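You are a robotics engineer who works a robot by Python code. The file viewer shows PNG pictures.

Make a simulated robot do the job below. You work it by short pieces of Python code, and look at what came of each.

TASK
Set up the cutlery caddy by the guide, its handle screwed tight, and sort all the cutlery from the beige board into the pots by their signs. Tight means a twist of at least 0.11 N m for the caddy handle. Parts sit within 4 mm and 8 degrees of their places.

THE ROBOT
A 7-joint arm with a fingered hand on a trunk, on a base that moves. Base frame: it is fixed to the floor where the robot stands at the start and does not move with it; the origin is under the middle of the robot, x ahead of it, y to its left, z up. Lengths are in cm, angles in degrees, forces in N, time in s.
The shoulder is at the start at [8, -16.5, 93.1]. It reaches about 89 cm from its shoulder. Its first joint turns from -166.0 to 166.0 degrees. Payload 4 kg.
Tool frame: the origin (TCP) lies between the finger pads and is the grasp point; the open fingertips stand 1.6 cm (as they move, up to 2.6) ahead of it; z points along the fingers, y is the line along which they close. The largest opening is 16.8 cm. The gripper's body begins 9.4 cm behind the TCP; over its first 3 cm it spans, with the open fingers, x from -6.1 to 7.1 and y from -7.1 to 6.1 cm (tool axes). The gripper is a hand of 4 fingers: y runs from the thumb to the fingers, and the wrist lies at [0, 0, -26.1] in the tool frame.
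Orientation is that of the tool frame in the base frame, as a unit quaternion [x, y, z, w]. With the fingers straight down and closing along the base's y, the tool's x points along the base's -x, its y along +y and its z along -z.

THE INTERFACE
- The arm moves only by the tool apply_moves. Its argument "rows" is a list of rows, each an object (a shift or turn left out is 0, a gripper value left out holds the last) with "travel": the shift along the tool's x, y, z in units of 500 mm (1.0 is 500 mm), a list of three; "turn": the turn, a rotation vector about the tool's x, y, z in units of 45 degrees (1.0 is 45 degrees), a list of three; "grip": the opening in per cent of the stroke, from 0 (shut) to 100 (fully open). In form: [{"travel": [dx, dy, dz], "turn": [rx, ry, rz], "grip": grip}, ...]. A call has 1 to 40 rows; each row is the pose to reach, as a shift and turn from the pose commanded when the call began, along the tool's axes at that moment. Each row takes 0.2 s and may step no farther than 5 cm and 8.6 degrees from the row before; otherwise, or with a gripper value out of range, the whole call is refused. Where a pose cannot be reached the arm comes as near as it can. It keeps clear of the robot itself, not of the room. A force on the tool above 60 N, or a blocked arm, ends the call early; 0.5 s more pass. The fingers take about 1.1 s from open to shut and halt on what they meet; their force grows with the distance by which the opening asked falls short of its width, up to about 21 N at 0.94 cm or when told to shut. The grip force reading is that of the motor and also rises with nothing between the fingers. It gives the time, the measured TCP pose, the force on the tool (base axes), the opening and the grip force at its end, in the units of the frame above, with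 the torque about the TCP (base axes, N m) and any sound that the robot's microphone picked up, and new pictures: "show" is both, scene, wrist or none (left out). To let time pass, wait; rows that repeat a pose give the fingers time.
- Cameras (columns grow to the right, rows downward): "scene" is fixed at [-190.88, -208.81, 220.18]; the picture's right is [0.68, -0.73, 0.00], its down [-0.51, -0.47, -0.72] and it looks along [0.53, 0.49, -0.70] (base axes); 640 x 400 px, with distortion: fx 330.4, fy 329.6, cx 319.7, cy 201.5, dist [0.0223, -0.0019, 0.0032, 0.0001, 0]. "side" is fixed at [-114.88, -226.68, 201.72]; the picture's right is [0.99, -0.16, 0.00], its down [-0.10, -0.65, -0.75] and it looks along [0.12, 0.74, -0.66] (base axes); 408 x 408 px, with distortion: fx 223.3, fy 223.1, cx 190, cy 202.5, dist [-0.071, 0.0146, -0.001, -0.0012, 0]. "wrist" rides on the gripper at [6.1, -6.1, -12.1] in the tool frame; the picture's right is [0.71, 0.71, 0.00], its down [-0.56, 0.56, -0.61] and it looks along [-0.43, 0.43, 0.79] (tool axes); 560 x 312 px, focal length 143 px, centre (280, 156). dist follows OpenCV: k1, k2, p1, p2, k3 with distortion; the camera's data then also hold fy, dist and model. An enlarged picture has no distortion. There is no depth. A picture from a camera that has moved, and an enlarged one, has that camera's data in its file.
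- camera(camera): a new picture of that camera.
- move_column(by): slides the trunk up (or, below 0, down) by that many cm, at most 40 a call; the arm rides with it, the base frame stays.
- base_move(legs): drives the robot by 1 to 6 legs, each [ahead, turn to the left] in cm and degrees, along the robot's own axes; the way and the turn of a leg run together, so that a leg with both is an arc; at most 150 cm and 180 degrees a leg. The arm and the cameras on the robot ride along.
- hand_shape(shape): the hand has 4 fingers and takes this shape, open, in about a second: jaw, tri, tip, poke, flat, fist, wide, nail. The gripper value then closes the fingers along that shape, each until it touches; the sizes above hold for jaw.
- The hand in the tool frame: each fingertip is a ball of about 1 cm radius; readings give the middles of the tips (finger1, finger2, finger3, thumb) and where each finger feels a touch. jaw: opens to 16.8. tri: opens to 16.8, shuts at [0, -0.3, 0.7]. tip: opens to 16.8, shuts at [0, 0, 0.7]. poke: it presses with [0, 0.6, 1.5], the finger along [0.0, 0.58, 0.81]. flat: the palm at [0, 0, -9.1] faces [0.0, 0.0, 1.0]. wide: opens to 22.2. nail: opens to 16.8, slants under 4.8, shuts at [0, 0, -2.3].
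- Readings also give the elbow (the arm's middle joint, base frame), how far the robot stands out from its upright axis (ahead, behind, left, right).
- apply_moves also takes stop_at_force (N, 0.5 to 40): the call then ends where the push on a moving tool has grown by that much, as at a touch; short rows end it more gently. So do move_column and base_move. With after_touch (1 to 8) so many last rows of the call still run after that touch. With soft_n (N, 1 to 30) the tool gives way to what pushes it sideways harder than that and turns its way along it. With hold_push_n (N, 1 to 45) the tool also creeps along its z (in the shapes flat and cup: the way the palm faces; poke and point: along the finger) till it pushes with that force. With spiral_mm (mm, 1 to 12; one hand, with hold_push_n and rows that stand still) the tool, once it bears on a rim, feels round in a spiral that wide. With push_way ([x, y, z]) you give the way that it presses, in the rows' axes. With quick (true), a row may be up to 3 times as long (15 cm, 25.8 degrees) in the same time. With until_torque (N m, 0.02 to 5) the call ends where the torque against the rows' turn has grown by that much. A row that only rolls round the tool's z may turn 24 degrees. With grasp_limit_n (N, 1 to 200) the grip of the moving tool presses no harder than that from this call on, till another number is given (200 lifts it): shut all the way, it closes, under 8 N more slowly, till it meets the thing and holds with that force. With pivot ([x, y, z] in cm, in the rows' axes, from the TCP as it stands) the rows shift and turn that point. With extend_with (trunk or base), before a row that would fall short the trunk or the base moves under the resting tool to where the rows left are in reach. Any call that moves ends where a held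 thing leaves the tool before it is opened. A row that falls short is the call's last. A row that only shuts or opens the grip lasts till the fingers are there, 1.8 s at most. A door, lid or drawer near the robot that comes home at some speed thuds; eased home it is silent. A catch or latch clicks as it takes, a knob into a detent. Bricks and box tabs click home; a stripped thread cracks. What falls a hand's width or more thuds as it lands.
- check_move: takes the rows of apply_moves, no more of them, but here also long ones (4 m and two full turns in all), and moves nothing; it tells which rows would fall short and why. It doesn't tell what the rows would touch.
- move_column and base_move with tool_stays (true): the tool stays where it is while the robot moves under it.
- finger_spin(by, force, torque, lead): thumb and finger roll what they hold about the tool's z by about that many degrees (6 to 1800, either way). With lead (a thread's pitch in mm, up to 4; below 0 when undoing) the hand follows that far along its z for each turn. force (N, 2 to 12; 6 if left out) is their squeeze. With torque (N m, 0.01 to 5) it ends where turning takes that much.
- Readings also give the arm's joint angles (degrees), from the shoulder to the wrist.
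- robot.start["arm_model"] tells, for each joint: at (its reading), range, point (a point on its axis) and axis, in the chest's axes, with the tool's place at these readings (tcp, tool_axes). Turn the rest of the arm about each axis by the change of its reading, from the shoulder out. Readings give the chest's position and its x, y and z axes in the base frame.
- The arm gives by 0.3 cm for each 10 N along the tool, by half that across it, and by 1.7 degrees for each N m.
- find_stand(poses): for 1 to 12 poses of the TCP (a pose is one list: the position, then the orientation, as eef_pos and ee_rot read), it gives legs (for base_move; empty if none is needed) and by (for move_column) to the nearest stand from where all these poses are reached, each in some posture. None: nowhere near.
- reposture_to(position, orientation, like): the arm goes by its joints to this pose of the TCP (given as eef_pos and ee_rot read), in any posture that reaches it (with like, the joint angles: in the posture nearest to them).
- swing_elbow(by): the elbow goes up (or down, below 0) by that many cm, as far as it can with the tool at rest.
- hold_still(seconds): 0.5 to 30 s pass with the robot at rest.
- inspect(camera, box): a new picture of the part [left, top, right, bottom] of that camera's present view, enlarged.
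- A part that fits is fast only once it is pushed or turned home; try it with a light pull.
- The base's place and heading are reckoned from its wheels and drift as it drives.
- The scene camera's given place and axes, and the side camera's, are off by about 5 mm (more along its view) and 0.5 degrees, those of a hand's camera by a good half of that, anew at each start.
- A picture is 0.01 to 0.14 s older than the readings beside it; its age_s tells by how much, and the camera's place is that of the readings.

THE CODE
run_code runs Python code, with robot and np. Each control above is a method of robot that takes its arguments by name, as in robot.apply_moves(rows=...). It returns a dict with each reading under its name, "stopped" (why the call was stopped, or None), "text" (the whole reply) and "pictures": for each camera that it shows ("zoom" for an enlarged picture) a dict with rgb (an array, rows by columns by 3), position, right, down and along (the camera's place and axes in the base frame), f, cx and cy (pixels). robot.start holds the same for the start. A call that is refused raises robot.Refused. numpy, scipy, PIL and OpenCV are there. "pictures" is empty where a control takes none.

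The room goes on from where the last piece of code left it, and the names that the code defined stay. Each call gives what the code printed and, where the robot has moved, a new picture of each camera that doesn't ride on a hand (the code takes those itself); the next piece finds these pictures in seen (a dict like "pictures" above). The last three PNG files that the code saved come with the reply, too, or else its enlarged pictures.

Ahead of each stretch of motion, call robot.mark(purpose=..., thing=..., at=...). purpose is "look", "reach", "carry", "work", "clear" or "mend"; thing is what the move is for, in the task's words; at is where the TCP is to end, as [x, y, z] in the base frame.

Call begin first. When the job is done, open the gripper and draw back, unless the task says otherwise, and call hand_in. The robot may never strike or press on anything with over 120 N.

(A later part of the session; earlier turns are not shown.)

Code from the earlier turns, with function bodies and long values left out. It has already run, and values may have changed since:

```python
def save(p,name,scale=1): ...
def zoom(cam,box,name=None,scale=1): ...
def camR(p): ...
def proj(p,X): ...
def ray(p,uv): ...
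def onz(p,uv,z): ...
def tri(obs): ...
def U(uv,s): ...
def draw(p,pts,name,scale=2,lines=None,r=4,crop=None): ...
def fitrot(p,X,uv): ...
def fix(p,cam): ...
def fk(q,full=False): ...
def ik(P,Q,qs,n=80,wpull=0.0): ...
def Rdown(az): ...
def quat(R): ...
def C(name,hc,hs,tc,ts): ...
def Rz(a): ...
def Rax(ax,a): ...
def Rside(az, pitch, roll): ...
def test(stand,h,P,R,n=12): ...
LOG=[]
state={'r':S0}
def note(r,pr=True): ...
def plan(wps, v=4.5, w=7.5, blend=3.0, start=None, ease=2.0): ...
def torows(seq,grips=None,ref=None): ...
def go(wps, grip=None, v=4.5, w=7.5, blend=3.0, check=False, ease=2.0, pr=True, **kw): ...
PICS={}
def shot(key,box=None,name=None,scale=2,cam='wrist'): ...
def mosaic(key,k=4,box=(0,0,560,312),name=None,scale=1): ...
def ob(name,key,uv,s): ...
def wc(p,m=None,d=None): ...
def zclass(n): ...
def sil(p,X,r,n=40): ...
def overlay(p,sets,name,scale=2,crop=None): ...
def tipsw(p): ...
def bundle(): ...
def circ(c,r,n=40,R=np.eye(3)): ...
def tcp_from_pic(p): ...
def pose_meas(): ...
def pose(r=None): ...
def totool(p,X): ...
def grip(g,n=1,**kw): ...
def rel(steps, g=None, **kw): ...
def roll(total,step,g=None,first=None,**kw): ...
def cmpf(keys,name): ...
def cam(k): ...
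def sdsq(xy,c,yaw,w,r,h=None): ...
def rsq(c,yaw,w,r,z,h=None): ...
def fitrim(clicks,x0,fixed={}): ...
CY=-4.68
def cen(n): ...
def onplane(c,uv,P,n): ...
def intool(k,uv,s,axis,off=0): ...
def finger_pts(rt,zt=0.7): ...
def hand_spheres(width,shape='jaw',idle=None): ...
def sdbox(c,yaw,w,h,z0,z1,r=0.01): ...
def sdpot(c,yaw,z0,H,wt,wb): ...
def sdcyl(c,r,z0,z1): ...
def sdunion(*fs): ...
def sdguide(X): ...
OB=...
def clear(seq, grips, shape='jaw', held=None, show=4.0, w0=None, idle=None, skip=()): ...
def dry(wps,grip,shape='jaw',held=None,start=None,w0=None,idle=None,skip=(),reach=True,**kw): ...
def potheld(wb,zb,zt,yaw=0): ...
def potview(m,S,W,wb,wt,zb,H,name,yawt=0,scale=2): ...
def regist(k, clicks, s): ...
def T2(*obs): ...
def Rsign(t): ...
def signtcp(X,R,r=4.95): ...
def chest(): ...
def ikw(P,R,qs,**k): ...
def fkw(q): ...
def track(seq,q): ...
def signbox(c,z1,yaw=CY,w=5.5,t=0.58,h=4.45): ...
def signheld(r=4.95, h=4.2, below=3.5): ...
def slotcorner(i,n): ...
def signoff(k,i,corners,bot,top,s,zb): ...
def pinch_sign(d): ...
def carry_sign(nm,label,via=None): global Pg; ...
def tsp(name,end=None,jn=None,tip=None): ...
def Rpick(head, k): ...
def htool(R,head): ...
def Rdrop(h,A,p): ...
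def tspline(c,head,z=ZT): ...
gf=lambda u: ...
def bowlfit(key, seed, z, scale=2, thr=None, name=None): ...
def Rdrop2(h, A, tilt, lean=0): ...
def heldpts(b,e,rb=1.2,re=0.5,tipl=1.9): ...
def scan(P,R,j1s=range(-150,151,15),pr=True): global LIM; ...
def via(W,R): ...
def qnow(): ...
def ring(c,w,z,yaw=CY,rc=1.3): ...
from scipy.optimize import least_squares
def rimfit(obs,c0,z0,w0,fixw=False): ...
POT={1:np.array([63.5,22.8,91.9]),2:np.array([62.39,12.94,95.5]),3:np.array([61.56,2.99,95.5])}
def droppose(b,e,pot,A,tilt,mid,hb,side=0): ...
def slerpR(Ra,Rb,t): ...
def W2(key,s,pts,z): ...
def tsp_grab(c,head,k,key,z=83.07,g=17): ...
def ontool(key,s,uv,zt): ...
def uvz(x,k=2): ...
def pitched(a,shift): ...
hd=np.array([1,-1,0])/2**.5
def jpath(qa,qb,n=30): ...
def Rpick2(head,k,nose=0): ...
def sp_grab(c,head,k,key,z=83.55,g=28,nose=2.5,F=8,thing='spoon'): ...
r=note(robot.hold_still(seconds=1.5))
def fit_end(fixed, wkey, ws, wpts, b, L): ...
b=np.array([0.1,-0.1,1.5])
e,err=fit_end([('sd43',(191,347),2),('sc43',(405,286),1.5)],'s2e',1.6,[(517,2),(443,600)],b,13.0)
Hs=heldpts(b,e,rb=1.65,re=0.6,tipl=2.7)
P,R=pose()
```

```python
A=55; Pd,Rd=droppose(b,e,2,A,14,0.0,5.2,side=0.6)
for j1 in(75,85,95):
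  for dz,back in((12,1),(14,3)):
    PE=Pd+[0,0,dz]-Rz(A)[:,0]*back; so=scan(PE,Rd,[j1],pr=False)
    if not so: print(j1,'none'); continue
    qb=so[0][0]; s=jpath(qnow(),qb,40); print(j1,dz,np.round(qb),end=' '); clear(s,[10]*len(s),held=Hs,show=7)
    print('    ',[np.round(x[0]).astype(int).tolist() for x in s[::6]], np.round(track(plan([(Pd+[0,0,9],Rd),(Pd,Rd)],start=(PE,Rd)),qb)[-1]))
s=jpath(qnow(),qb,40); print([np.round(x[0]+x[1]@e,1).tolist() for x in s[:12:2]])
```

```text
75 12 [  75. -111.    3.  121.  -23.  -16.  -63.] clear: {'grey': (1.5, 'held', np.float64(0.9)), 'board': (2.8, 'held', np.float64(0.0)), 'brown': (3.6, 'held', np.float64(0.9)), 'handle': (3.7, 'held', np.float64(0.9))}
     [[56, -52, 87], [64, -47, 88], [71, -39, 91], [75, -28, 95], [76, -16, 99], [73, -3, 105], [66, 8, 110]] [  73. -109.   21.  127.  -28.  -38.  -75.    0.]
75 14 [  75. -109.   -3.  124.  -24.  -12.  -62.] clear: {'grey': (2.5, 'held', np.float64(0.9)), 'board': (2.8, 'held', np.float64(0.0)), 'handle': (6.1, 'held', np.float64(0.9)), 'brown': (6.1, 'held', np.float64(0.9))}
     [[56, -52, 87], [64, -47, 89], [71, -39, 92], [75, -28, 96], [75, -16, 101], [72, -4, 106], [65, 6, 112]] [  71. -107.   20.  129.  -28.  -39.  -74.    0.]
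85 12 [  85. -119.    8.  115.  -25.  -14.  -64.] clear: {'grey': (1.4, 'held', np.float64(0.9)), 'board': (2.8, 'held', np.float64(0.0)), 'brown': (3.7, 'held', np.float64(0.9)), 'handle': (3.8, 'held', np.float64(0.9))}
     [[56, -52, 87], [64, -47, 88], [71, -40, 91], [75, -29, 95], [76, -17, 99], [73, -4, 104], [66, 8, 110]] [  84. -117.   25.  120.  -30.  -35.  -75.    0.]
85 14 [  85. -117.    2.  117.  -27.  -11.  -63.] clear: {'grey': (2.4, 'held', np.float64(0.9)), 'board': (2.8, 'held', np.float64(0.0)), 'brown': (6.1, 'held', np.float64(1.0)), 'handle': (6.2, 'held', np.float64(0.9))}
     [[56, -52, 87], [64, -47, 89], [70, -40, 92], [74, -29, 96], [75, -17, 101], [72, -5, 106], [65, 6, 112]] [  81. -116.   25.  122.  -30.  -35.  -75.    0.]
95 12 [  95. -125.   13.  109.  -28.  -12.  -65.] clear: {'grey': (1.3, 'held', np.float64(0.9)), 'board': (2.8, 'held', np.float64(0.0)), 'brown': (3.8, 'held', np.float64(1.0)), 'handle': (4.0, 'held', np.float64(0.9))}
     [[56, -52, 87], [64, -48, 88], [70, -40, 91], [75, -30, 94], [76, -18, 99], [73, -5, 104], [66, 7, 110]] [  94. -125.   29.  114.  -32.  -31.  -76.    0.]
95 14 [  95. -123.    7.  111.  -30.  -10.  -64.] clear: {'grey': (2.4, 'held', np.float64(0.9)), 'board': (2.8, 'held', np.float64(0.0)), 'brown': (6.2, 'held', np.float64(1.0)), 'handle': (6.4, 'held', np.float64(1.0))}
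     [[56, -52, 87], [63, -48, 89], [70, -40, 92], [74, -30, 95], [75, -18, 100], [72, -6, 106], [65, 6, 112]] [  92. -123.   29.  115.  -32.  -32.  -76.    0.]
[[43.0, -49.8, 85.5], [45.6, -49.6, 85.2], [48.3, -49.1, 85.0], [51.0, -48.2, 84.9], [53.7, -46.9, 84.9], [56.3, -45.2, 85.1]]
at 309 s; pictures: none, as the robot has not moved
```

```python
def carry_j(b,e,Hs,pot,A,tilt,hb,side,mid=0.0,j1=85,lift=(0.5,1.5,8),thing='spoon',dz=14,back=2.5,do=True,pre=9.2,minc=2.5):
    P,R=pose(); Pd,Rd=droppose(b,e,pot,A,tilt,mid,hb,side=side)
    PE=Pd+[0,0,dz]-Rz(A)[:,0]*back; qb=scan(PE,Rd,[j1],pr=False)[0][0]
    w0=[(P+lift,R)]; ql=track(plan(w0),qnow())[-1,:7]; s=jpath(ql,qb,40); print(np.round(qb),end=' '); best=clear(s,[10]*len(s),held=Hs,show=7)
    ok=min(v[0] for v in best.values())>minc
    if not(do and ok): print('not moved'); return Pd,Rd
    robot.mark(purpose='carry',thing=thing,at=Pd.tolist())
    r=go(w0,v=3.0,pr=False)
    if r['stopped']: print(r['stopped']); return Pd,Rd
    r=note(robot.reposture_to(position=PE.tolist(),orientation=list(map(float,quat(Rd))),like=[float(x) for x in qb]))
    print(r['fingertips'],r.get('touch')); return Pd,Rd
def potlook(key,b,e,pot,drop=12):
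    mosaic(key,k=3,box=(170,0,390,200)); P,R=pose()
    shot(key+'s',[292,110,316,134]if True else None,cam='side'); shot(key+'c',[324,38,360,72],cam='scene')
    rg=[ring(POT[pot],6.6,POT[pot][2])]; ln=[np.array([P+R@b,P+R@e])]
    overlay(PICS[key],[(cam(key),rg,'red'),(cam(key),ln,'lime')],'a.png',1.4)
    overlay(PICS[key+'s'],[(cam(key+'s'),rg,'red'),(cam(key+'s'),[np.array([P+R@e-[0,0,0.6],P+R@e-[0,0,1.6]])],'lime')],'b.png',2)
    overlay(PICS[key+'c'],[(cam(key+'c'),rg,'red'),(cam(key+'c'),[np.array([P+R@e-[0,0,0.6],P+R@e-[0,0,1.6]])],'lime')],'c.png',1.6)
Pd,Rd=carry_j(b,e,Hs,2,55,14,5.2,0.6)
potlook('s2f',b,e,2)
```

```text
[  85. -117.    3.  116.  -26.  -11.  -63.] clear: {'grey': (3.2, 'held', np.float64(0.9)), 'handle': (5.9, 'held', np.float64(1.0)), 'brown': (6.2, 'held', np.float64(1.0))}
t 313.6 P [ 60.58  11.43 115.25] z [ 0.55  0.79 -0.26] y [-0.53  0.58  0.62] F [0.3, 0.2, -0.2] T [0.02, 0.0, 0.0] w 0.35 gf 2.1 stop None
   q [80.1, -113.9, 0.8, 119.2, -25.0, -12.0, -62.5] {'stops so far': '1, the hardest at 78 N'}
[[1.09, 0.03, 0.73], [0.04, 1.39, 0.82], [-1.02, 0.03, 0.71], [0.01, -1.39, 0.72]] None
at 314 s; pictures: scene, side, a.png, b.png, c.png
```

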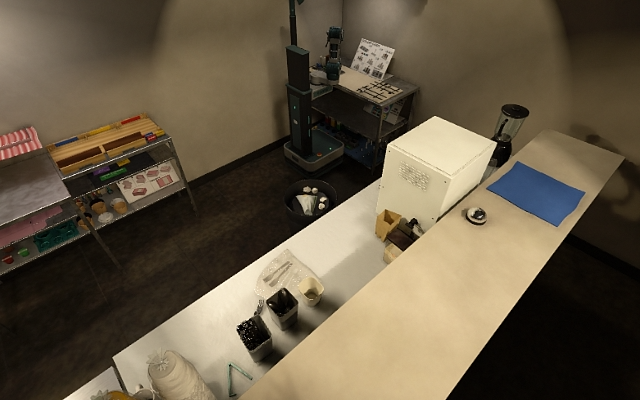

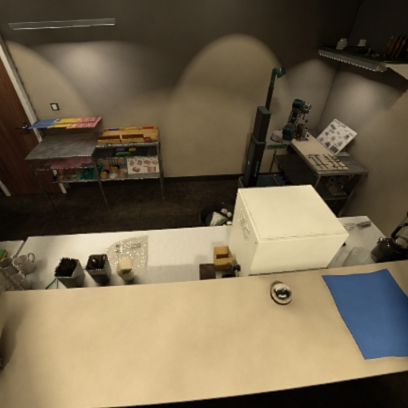

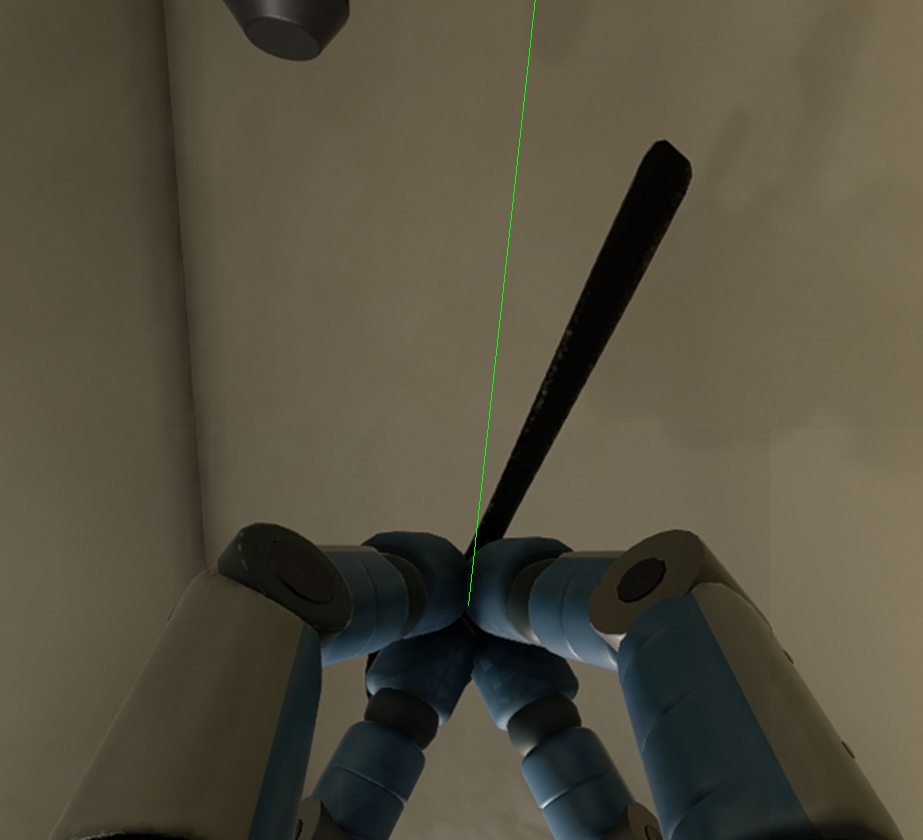

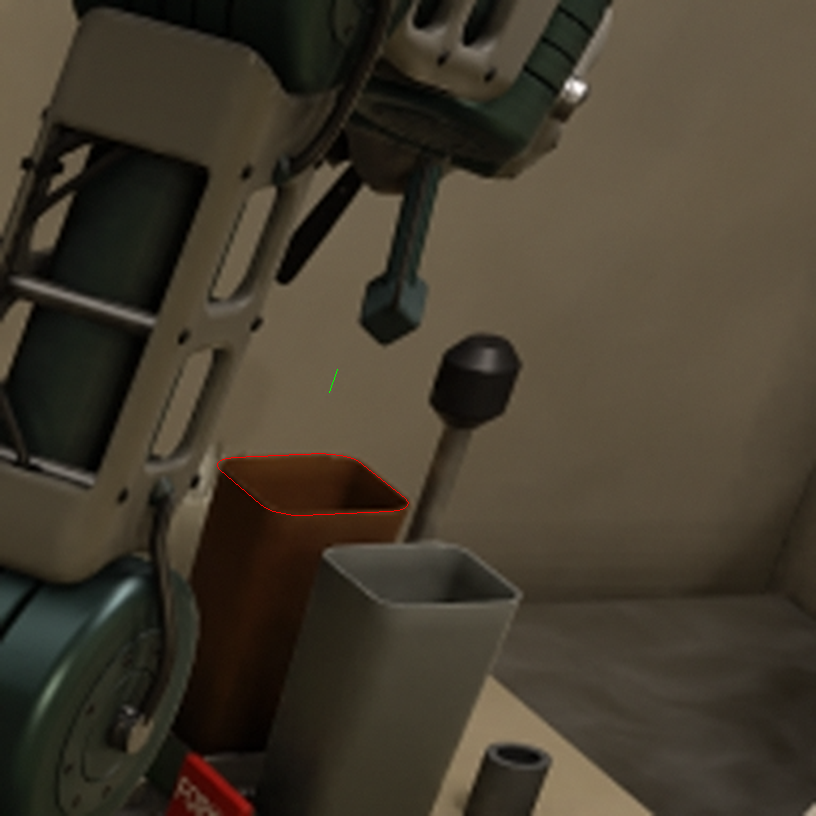

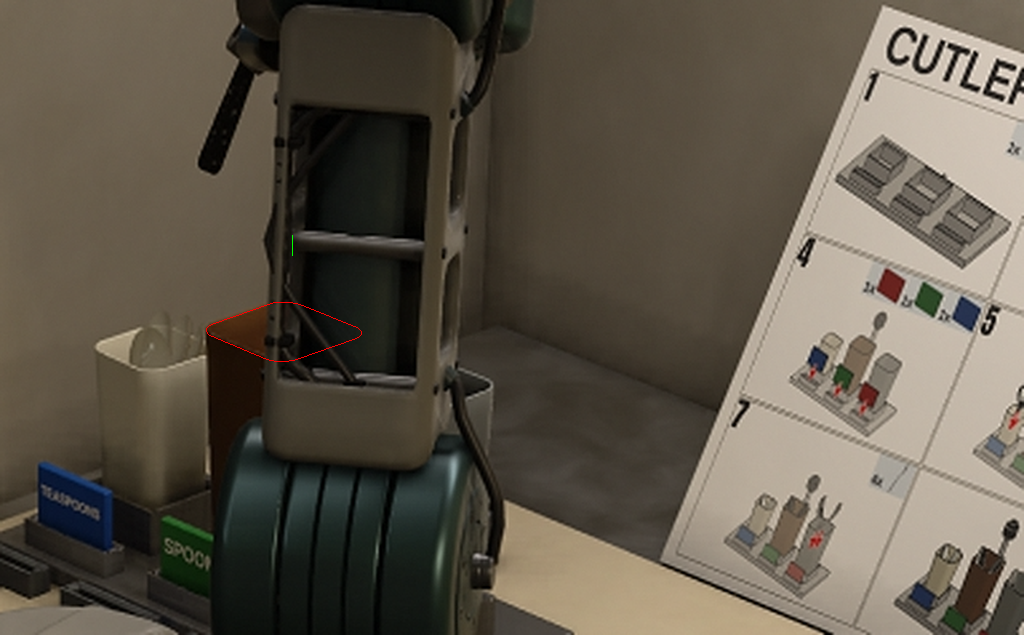

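```python
print(state['r']['text'])
p=mosaic('s2g',k=6,box=(225,100,335,190),name='a.png',scale=1.8)
p=shot('sd44',[296,104,312,120],'b.png',scale=2,cam='side')
p=shot('sc44',[322,32,342,50],'c.png',scale=1.8,cam='scene')
P,R=pose()
X,err=T2(('s2f',(678,150),1.4),('s2fs',(284,280),2),('s2fc',(208,172),1.6)); print(X,err,uvz(R.T@(X-P)),'P',P)
```

```text
time_s: 313.6
eef_pos: [60.58, 11.43, 115.25]
ee_rot: [-0.103, 0.788, 0.448, 0.409]
force: [0.3, 0.2, -0.2]
ft_torque: [0.02, 0.0, 0.0]
width: 0.35
grip_force: 2.1
shape: jaw
fingertips: [[1.09, 0.03, 0.73], [0.04, 1.39, 0.82], [-1.02, 0.03, 0.71], [0.01, -1.39, 0.72]]
joint angles: [80.1, -113.9, 0.8, 119.2, -25.0, -12.0, -62.5]
elbow: [25.04, -24.94, 133.44]
trunk travel left (down, up): [-55.4, 3.6]
robot x, y, heading: [14.01, -9.91, -4.2]
stands out: [47.9, 25.5, 27.2, 26.7]
chest position: [14.13, -9.87, 106.75]
chest axes: [[0.9975, -0.0707, -0.0001], [0.0707, 0.9975, 0.0001], [0.0001, -0.0001, 1.0]]
stops so far: 1, the hardest at 78 N
[ 58.94  15.16 104.14] [0.31 0.38 0.25] [9.84 4.3  5.02] P [ 60.54  11.42 115.27]
at 314 s; pictures: a.png, b.png, c.png
```

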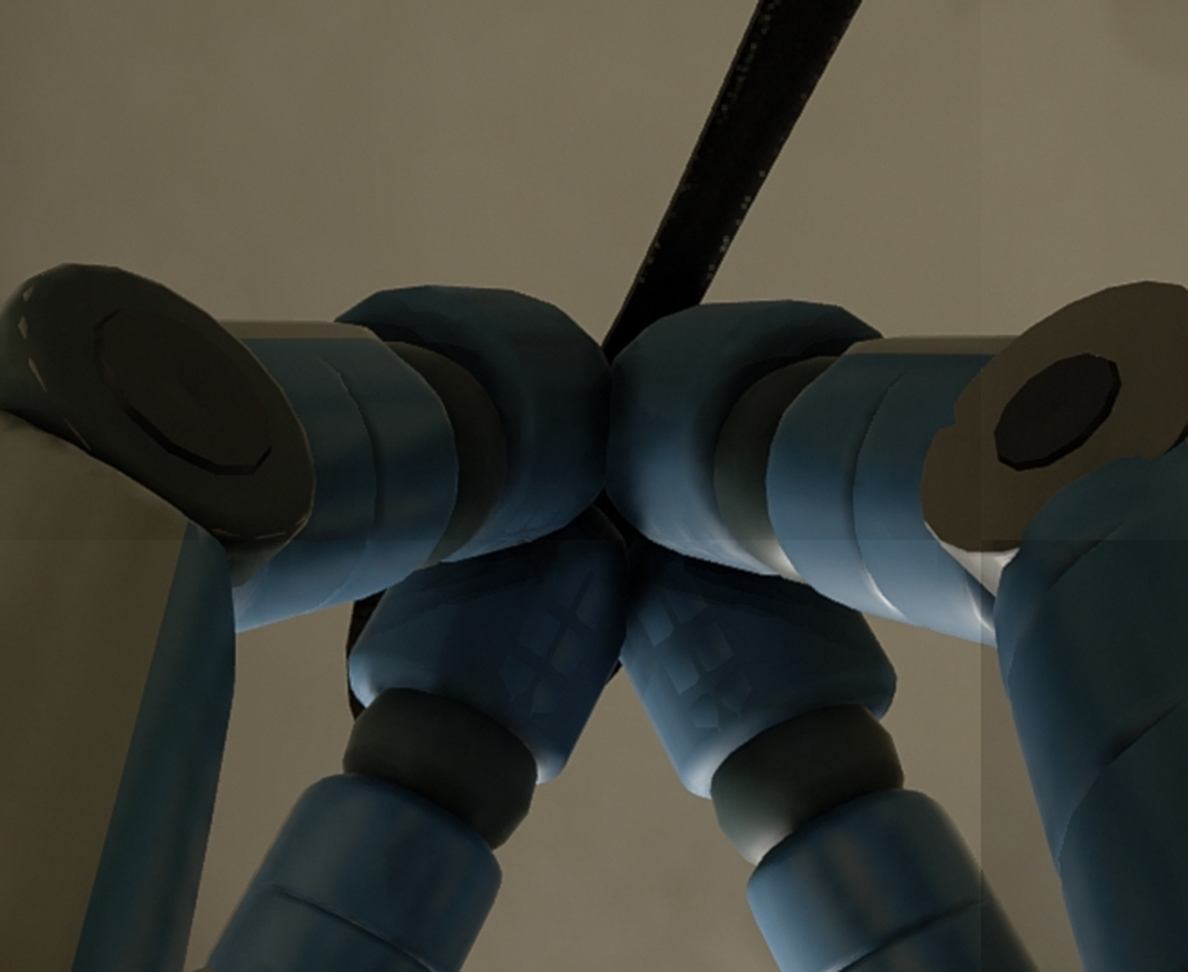

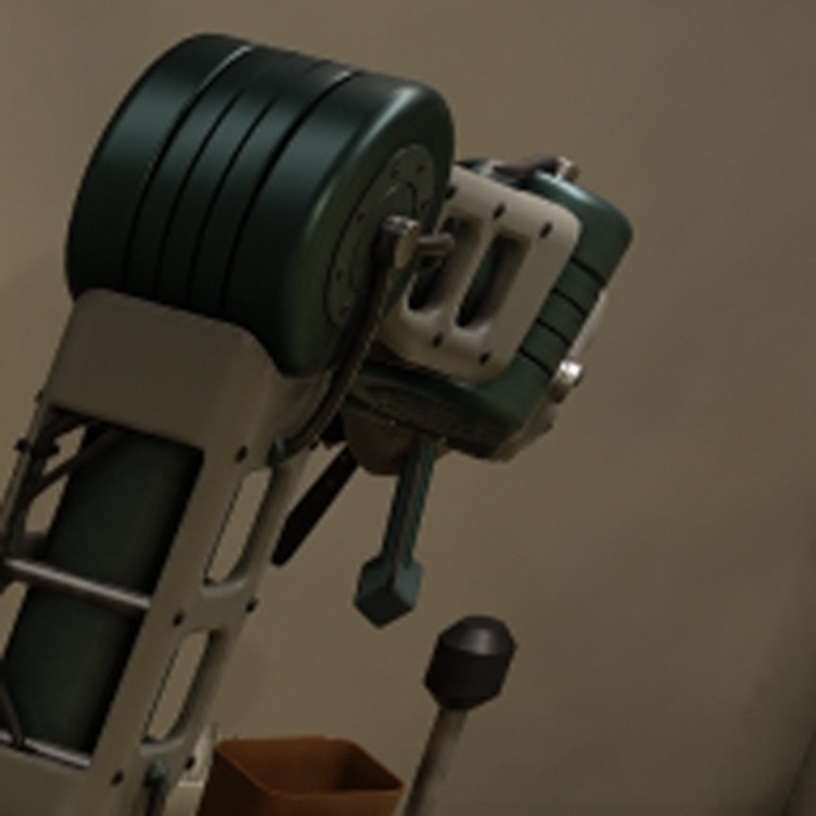

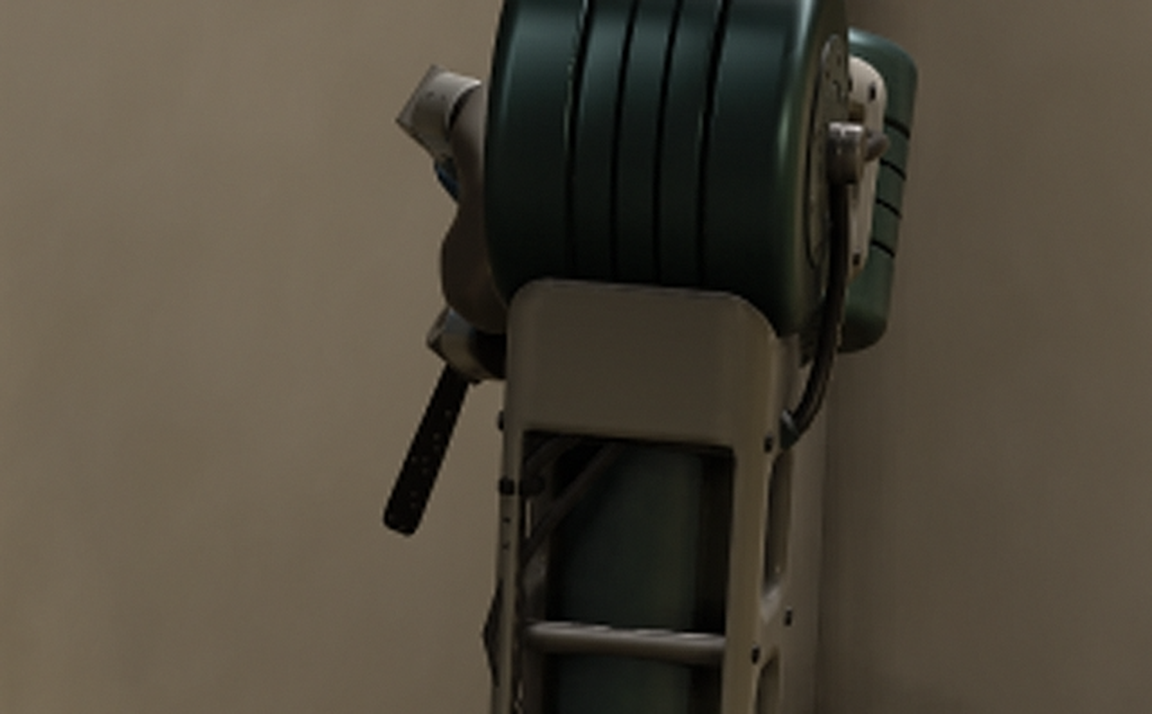

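```python
hl=np.array([1,1,0])/2**.5
def fromuvz(h,l,z): return hd*h+hl*l+np.array([0,0,z])
P,R=pose(); eh=R.T@(X-P); bh=fromuvz(-1.35,-1.0,2.3); Hh=heldpts(bh,eh,rb=1.65,re=0.6,tipl=2.7)
Bw=P+R@bh; mid=(Bw+X)/2; sh=POT[2]-mid; sh[2]=0; sh+=[-0.1,0.2,0]
dz=POT[2][2]+5.8-Bw[2]; print(Bw,X,sh,dz)
wps=[(P+sh+[0,0,-5],R),(P+sh+[0,0,dz],R)]
seq=plan(wps,v=1.3,blend=1.5,ease=4); best=clear(seq,[2]*len(seq),held=Hh,skip=('brown',),w0=0.3); clear(seq[-1:],[30],w0=0.3)
print([np.round(Rz(CY).T@(p_+r_@eh-POT[2]),1).tolist() for p_,r_,_ in seq[::2]]); print(robot.check_move(rows=torows(seq))['text'].split('\nfingertips')[0])
if min(v[0] for v in best.values())>0.5:
    robot.mark(purpose='mend',thing='spoon',at=wps[-1][0].tolist())
    r=go(wps,v=1.3,blend=1.5,ease=4); print(r['fingertips'],r.get('touch'))
    potlook('s2h',bh,eh,2)
```

```text
[ 62.75  13.05 116.05] [ 58.94  15.16 104.14] [ 1.44 -0.97  0.  ] -14.745262042069129
clear: {'handle': (0.5, 'held', 2.0), 'grey': (1.4, 'th', 2.0)}
clear: {'grey': (0.7, 'th', 2.0), 'brown': (1.0, 'f1', 2.0), 'handle': (1.8, 'f3', 2.0)}
[[-3.5, 1.9, 8.4], [-3.2, 1.7, 7.2], [-2.5, 1.3, 5.1], [-2.1, 1.1, 2.6], [-2.1, 1.1, 0.1], [-2.1, 1.1, -2.4], [-2.1, 1.1, -4.6], [-2.1, 1.1, -5.9]]
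every row is in reach
at 314 s; pictures: scene, side
```

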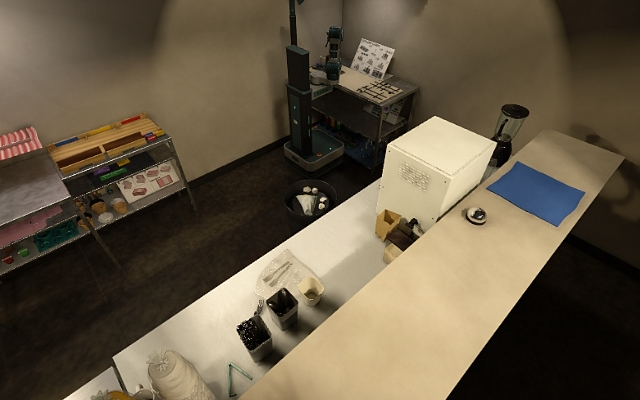

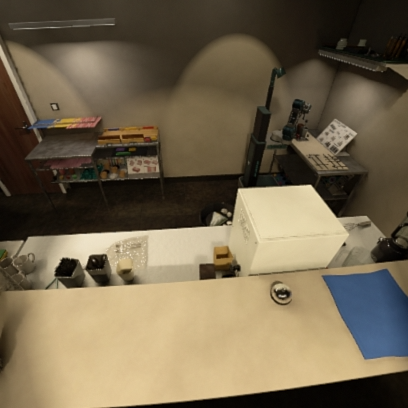

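```python
ex_=Rz(CY)[:,0]
wps=[(P+sh+0.45*ex_+[0,0,-5],R),(P+sh+0.45*ex_+[0,0,-10],R),(P+sh-0.5*ex_+[0,0.3,dz+0.1],R)]
seq=plan(wps,v=1.3,blend=1.2,ease=4); best=clear(seq,[2]*len(seq),held=Hh,skip=('brown',),w0=0.3)
print([np.round(Rz(CY).T@(p_+r_@eh-POT[2]),1).tolist() for p_,r_,_ in seq[::2]])
if min(v[0] for v in best.values())>0.7:
    robot.mark(purpose='mend',thing='spoon',at=wps[-1][0].tolist())
    r=go(wps,v=1.3,blend=1.2,ease=4); print(r['fingertips'],r.get('touch'))
    potlook('s2h',bh,eh,2)
```

```text
clear: {'handle': (1.0, 'held', 3.0), 'grey': (1.5, 'th', 3.0)}
[[-3.5, 1.9, 8.4], [-3.1, 1.7, 7.2], [-2.2, 1.3, 5.2], [-1.7, 1.1, 2.7], [-1.6, 1.1, 0.2], [-1.8, 1.2, -2.3], [-2.3, 1.3, -4.5], [-2.6, 1.4, -5.8]]
t 314.5 P [ 60.56  11.3  115.22] z [ 0.55  0.79 -0.26] y [-0.53  0.58  0.62] F [0.1, -1.1, 1.1] T [0.01, 0.01, 0.01] w 0.02 gf 8.6 stop stopped in row 2: the held thing left the tool; the commanded pose is now the measured one
   q [80.1, -113.7, 0.9, 119.4, -25.2, -12.2, -62.7] {"joints allow a turn about the tool's z of": [230.0, -110.0], 'stops so far': '1, the hardest at 78 N', 'stopped in row 2': 'the held thing left the tool; the commanded pose is now the measured one'}
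[[0.98, -0.03, 0.78], [-0.01, 1.19, 0.87], [-0.82, 0.0, 0.84], [-0.02, -1.14, 0.74]] None
at 314 s; pictures: scene, side, a.png, b.png, c.png
```

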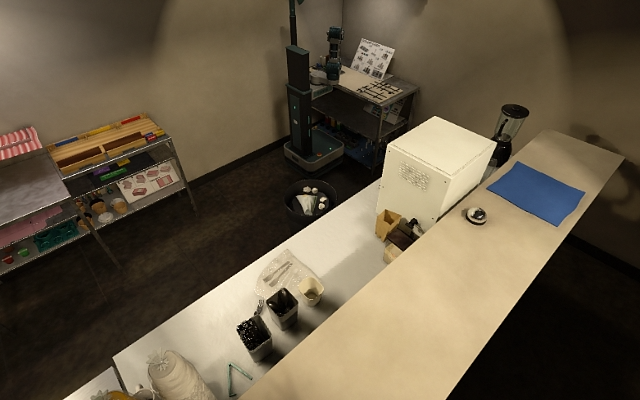

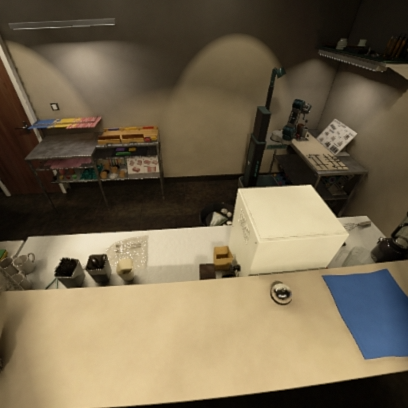

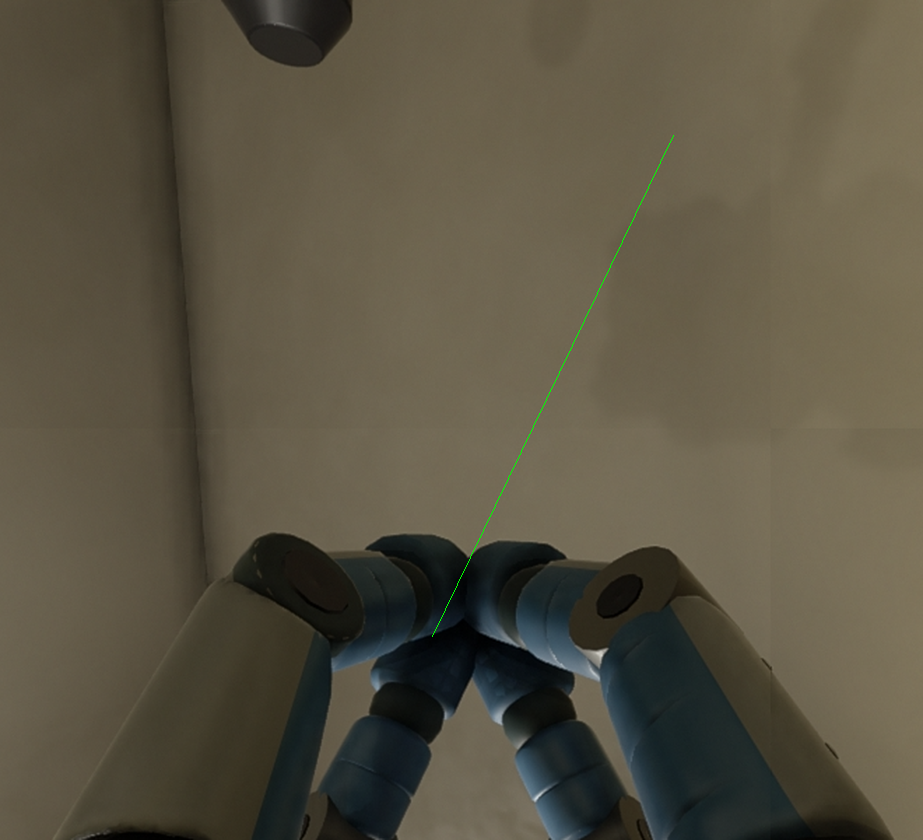

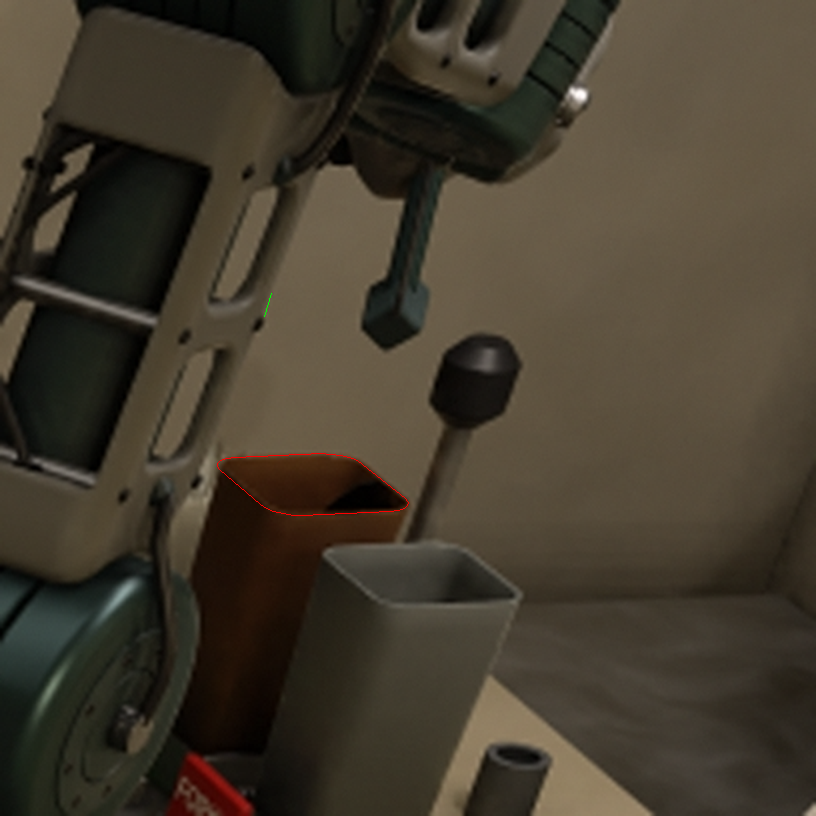

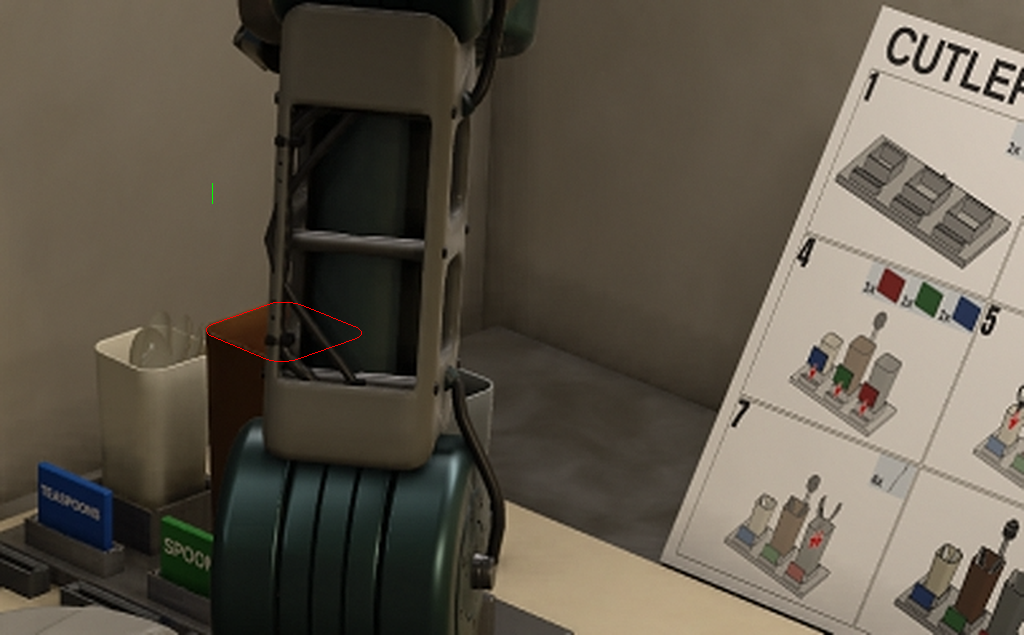

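```python
print(state['r']['text'])
p=shot('sd45',[296,116,312,132],'a.png',scale=2.2,cam='side')
p=shot('sc45',[320,48,362,84],'b.png',scale=2,cam='scene')
p=mosaic('s2i',k=2,name='c.png',scale=1.2)
```

```text
time_s: 314.5
eef_pos: [60.56, 11.3, 115.22]
ee_rot: [-0.103, 0.788, 0.448, 0.409]
force: [0.1, -1.1, 1.1]
ft_torque: [0.01, 0.01, 0.01]
width: 0.02
grip_force: 8.6
shape: jaw
fingertips: [[0.98, -0.03, 0.78], [-0.01, 1.19, 0.87], [-0.82, 0.0, 0.84], [-0.02, -1.14, 0.74]]
joint angles: [80.1, -113.7, 0.9, 119.4, -25.2, -12.2, -62.7]
elbow: [25.05, -24.78, 132.74]
joints allow a turn about the tool's z of: [230.0, -110.0]
trunk travel left (down, up): [-55.3, 3.7]
robot x, y, heading: [14.01, -9.91, -4.1]
stands out: [47.8, 25.5, 27.2, 26.7]
chest position: [14.12, -9.87, 106.75]
chest axes: [[0.9975, -0.0706, -0.0001], [0.0706, 0.9975, 0.0], [0.0001, 0.0, 1.0]]
stops so far: 1, the hardest at 78 N
stopped in row 2: the held thing left the tool; the commanded pose is now the measured one
at 314 s; pictures: a.png, b.png, c.png
```

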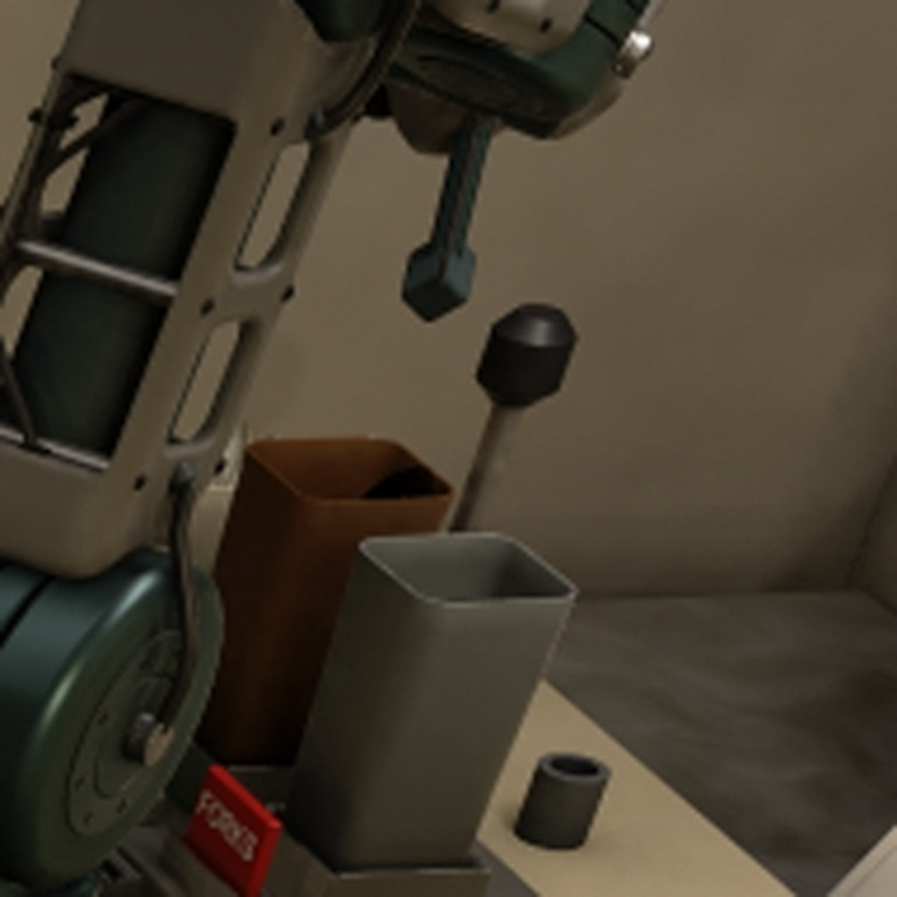

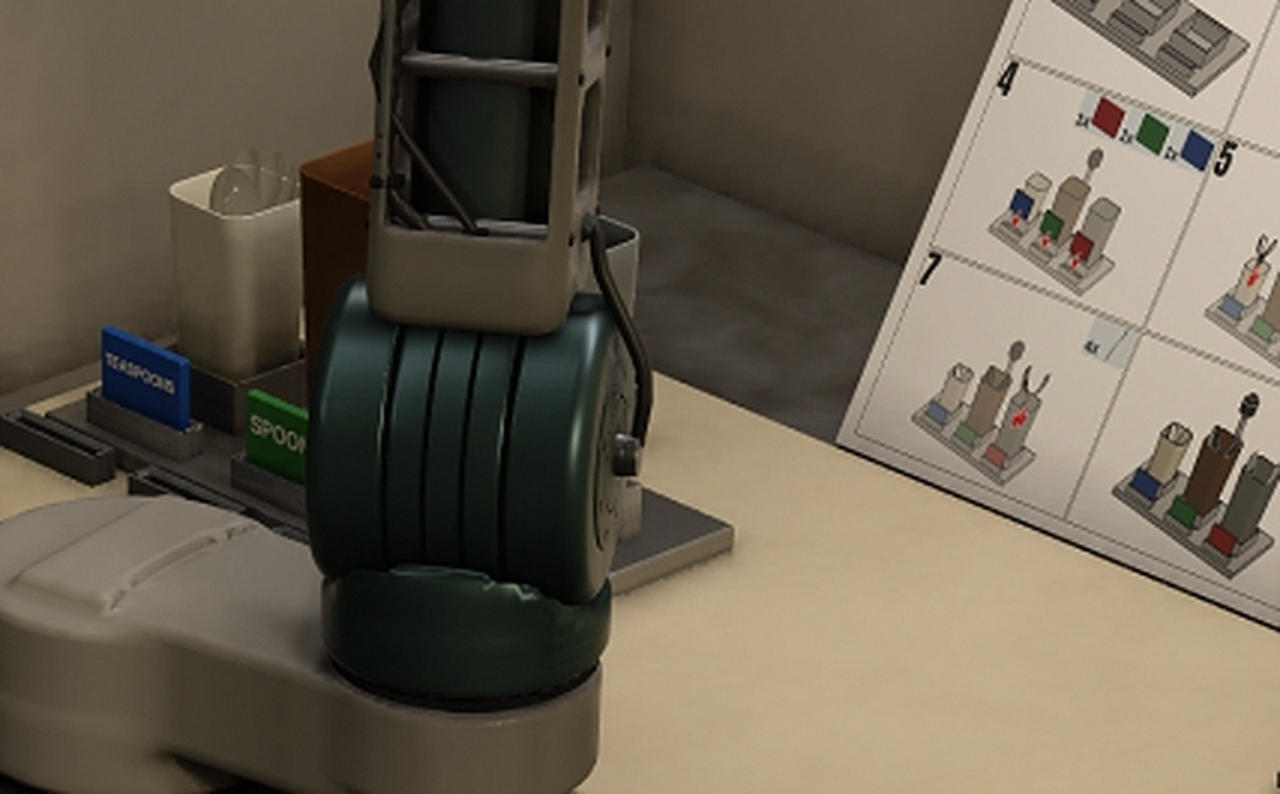

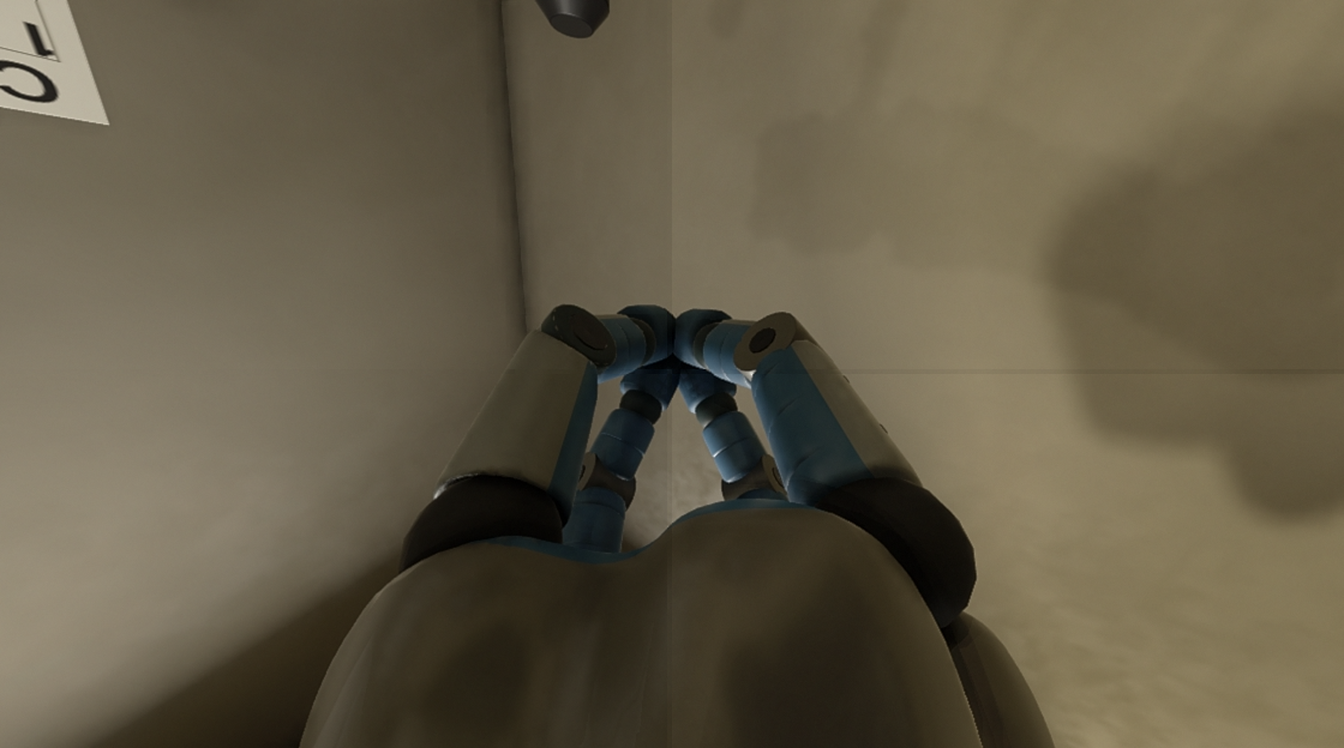

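```python
for l in LOG:
    if 160<l['time_s']<171 or 184<l['time_s']<190 or 199<l['time_s']<206: print(l['time_s'],l['width'],l['grip_force'],[round(float(np.hypot(*t[:2])),2) for t in l['fingertips']],[t[2] for t in l['fingertips']],[t is not None for t in l.get('touch') or []])
print('s1',W2('s2a',1.3,[(1207,285),(1160,185),(1340,190)],82.03),W2('s2a',1.3,[(1112,570)],81.75))
p=shot('sc46',[354,76,398,110],'a.png',scale=2.5,cam='scene')
```

```text
160.3 9.5 0.0 [5.72, 5.69, 5.72, 5.7] [0.69, 0.72, 0.68, 0.57] []
162.2 9.61 0.0 [5.85, 5.83, 5.76, 5.78] [0.64, 0.63, 0.71, 0.63] []
164.7 7.91 4.7 [4.32, 5.02, 4.95, 4.63] [0.65, 0.69, 0.54, 0.62] [False, True, True, False]
166.8 7.91 4.7 [4.32, 5.02, 4.95, 4.63] [0.65, 0.69, 0.54, 0.62] [False, True, True, False]
168.3 7.92 5.0 [4.32, 4.83, 4.95, 4.63] [0.65, 0.62, 0.54, 0.62] [False, True, True, False]
170.7 7.92 4.5 [4.32, 5.0, 4.95, 4.63] [0.65, 0.59, 0.54, 0.62] [False, True, True, False]
187.5 6.88 5.4 [3.4, 4.83, 5.04, 3.95] [0.48, 0.61, 0.69, 0.44] [False, True, True, False]
189.6 6.88 4.6 [3.4, 4.86, 5.04, 3.95] [0.48, 0.75, 0.69, 0.44] [False, True, True, False]
201.9 7.78 4.7 [4.32, 4.97, 5.01, 4.65] [0.65, 0.59, 0.57, 0.56] [False, True, True, False]
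205.0 7.79 5.3 [4.32, 4.97, 5.01, 4.65] [0.65, 0.59, 0.57, 0.56] [False, True, True, False]
s1 [[ 48.57 -41.88  82.03]
 [ 46.82 -43.25  82.03]
 [ 47.27 -39.72  82.03]] [[ 54.63 -42.48  81.75]]
at 314 s; pictures: a.png
```

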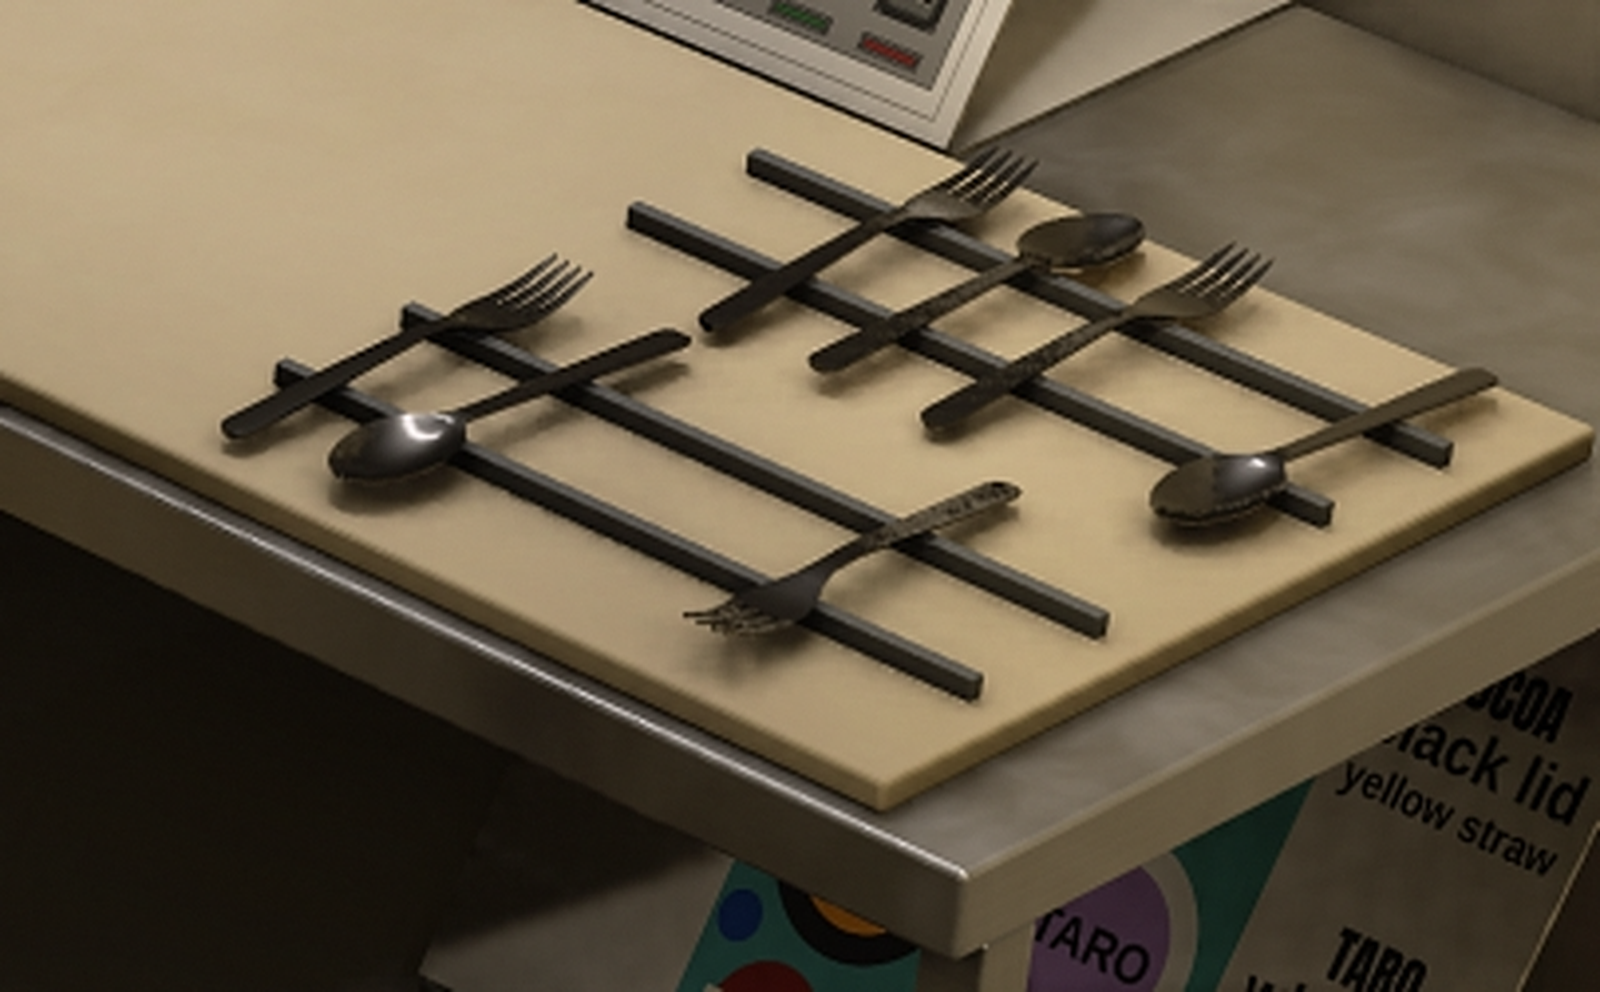

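```python
OB['inBrown']=sdpot(POT[2],CY,95.5,2.0,6.6,6.6)
P,R=pose(); c=np.array([67.9,-48.5]); Rp=Rpick(-5.5,2); Pa=np.r_[c,87.5]
wps=[(np.array([63,-5,110.]),slerpR(R,Rp,0.35)),(np.array([66.5,-35,97.]),slerpR(R,Rp,0.85)),(Pa+[0,1.0,3.0],Rp),(Pa,Rp)]
seq=dry(wps,17,v=4.4,w0=0); Tq=track(seq,qnow()); print(np.round(Tq[::-4][::-1]))
if Tq[:,7].max()<0.1:
    robot.mark(purpose='reach',thing='spoon',at=[float(c[0]),float(c[1]),83.0])
    r=go(wps,grip=17,v=4.4,grasp_limit_n=200)
    p=mosaic('s3a',k=4,box=(140,0,420,210),name='a.png',scale=1.3)
    p=shot('sd47',[316,148,344,176],'b.png',scale=2,cam='side'); print(pose()[0],r['fingertips'])
    p=shot('sc47',[324,46,356,76],'c.png',scale=1.6,cam='scene')
```

```text
clear: {}
18 rows; every row is in reach
[[  83. -112.   -2.  120.  -25.   -5.  -59.    0.]
 [  88. -100.   -3.  113.  -26.   24.  -47.    0.]
 [  87.  -82.    9.  102.  -26.   45.  -47.    0.]
 [  79.  -63.   29.   83.  -13.   62.  -54.    0.]
 [  72.  -50.   47.   68.   -0.   66.  -66.    0.]]
t 318.6 P [ 67.73 -48.43  87.76] z [-0.  0. -1.] y [0.77 0.64 0.  ] F [0.0, 0.6, 0.4] T [-0.02, -0.02, -0.02] w 2.93 gf 0.0 stop None
   q [70.9, -47.8, 45.7, 69.0, -0.5, 65.4, -66.2] {"joints allow a turn about the tool's z of": [240.0, -100.0], 'stops so far': '1, the hardest at 78 N'}
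[ 67.73 -48.51  87.74] [[2.39, 0.01, 0.63], [0.09, 2.37, 0.7], [-2.37, 0.0, 0.76], [-0.04, -2.37, 0.6]]
at 319 s; pictures: scene, side, a.png, b.png, c.png
```

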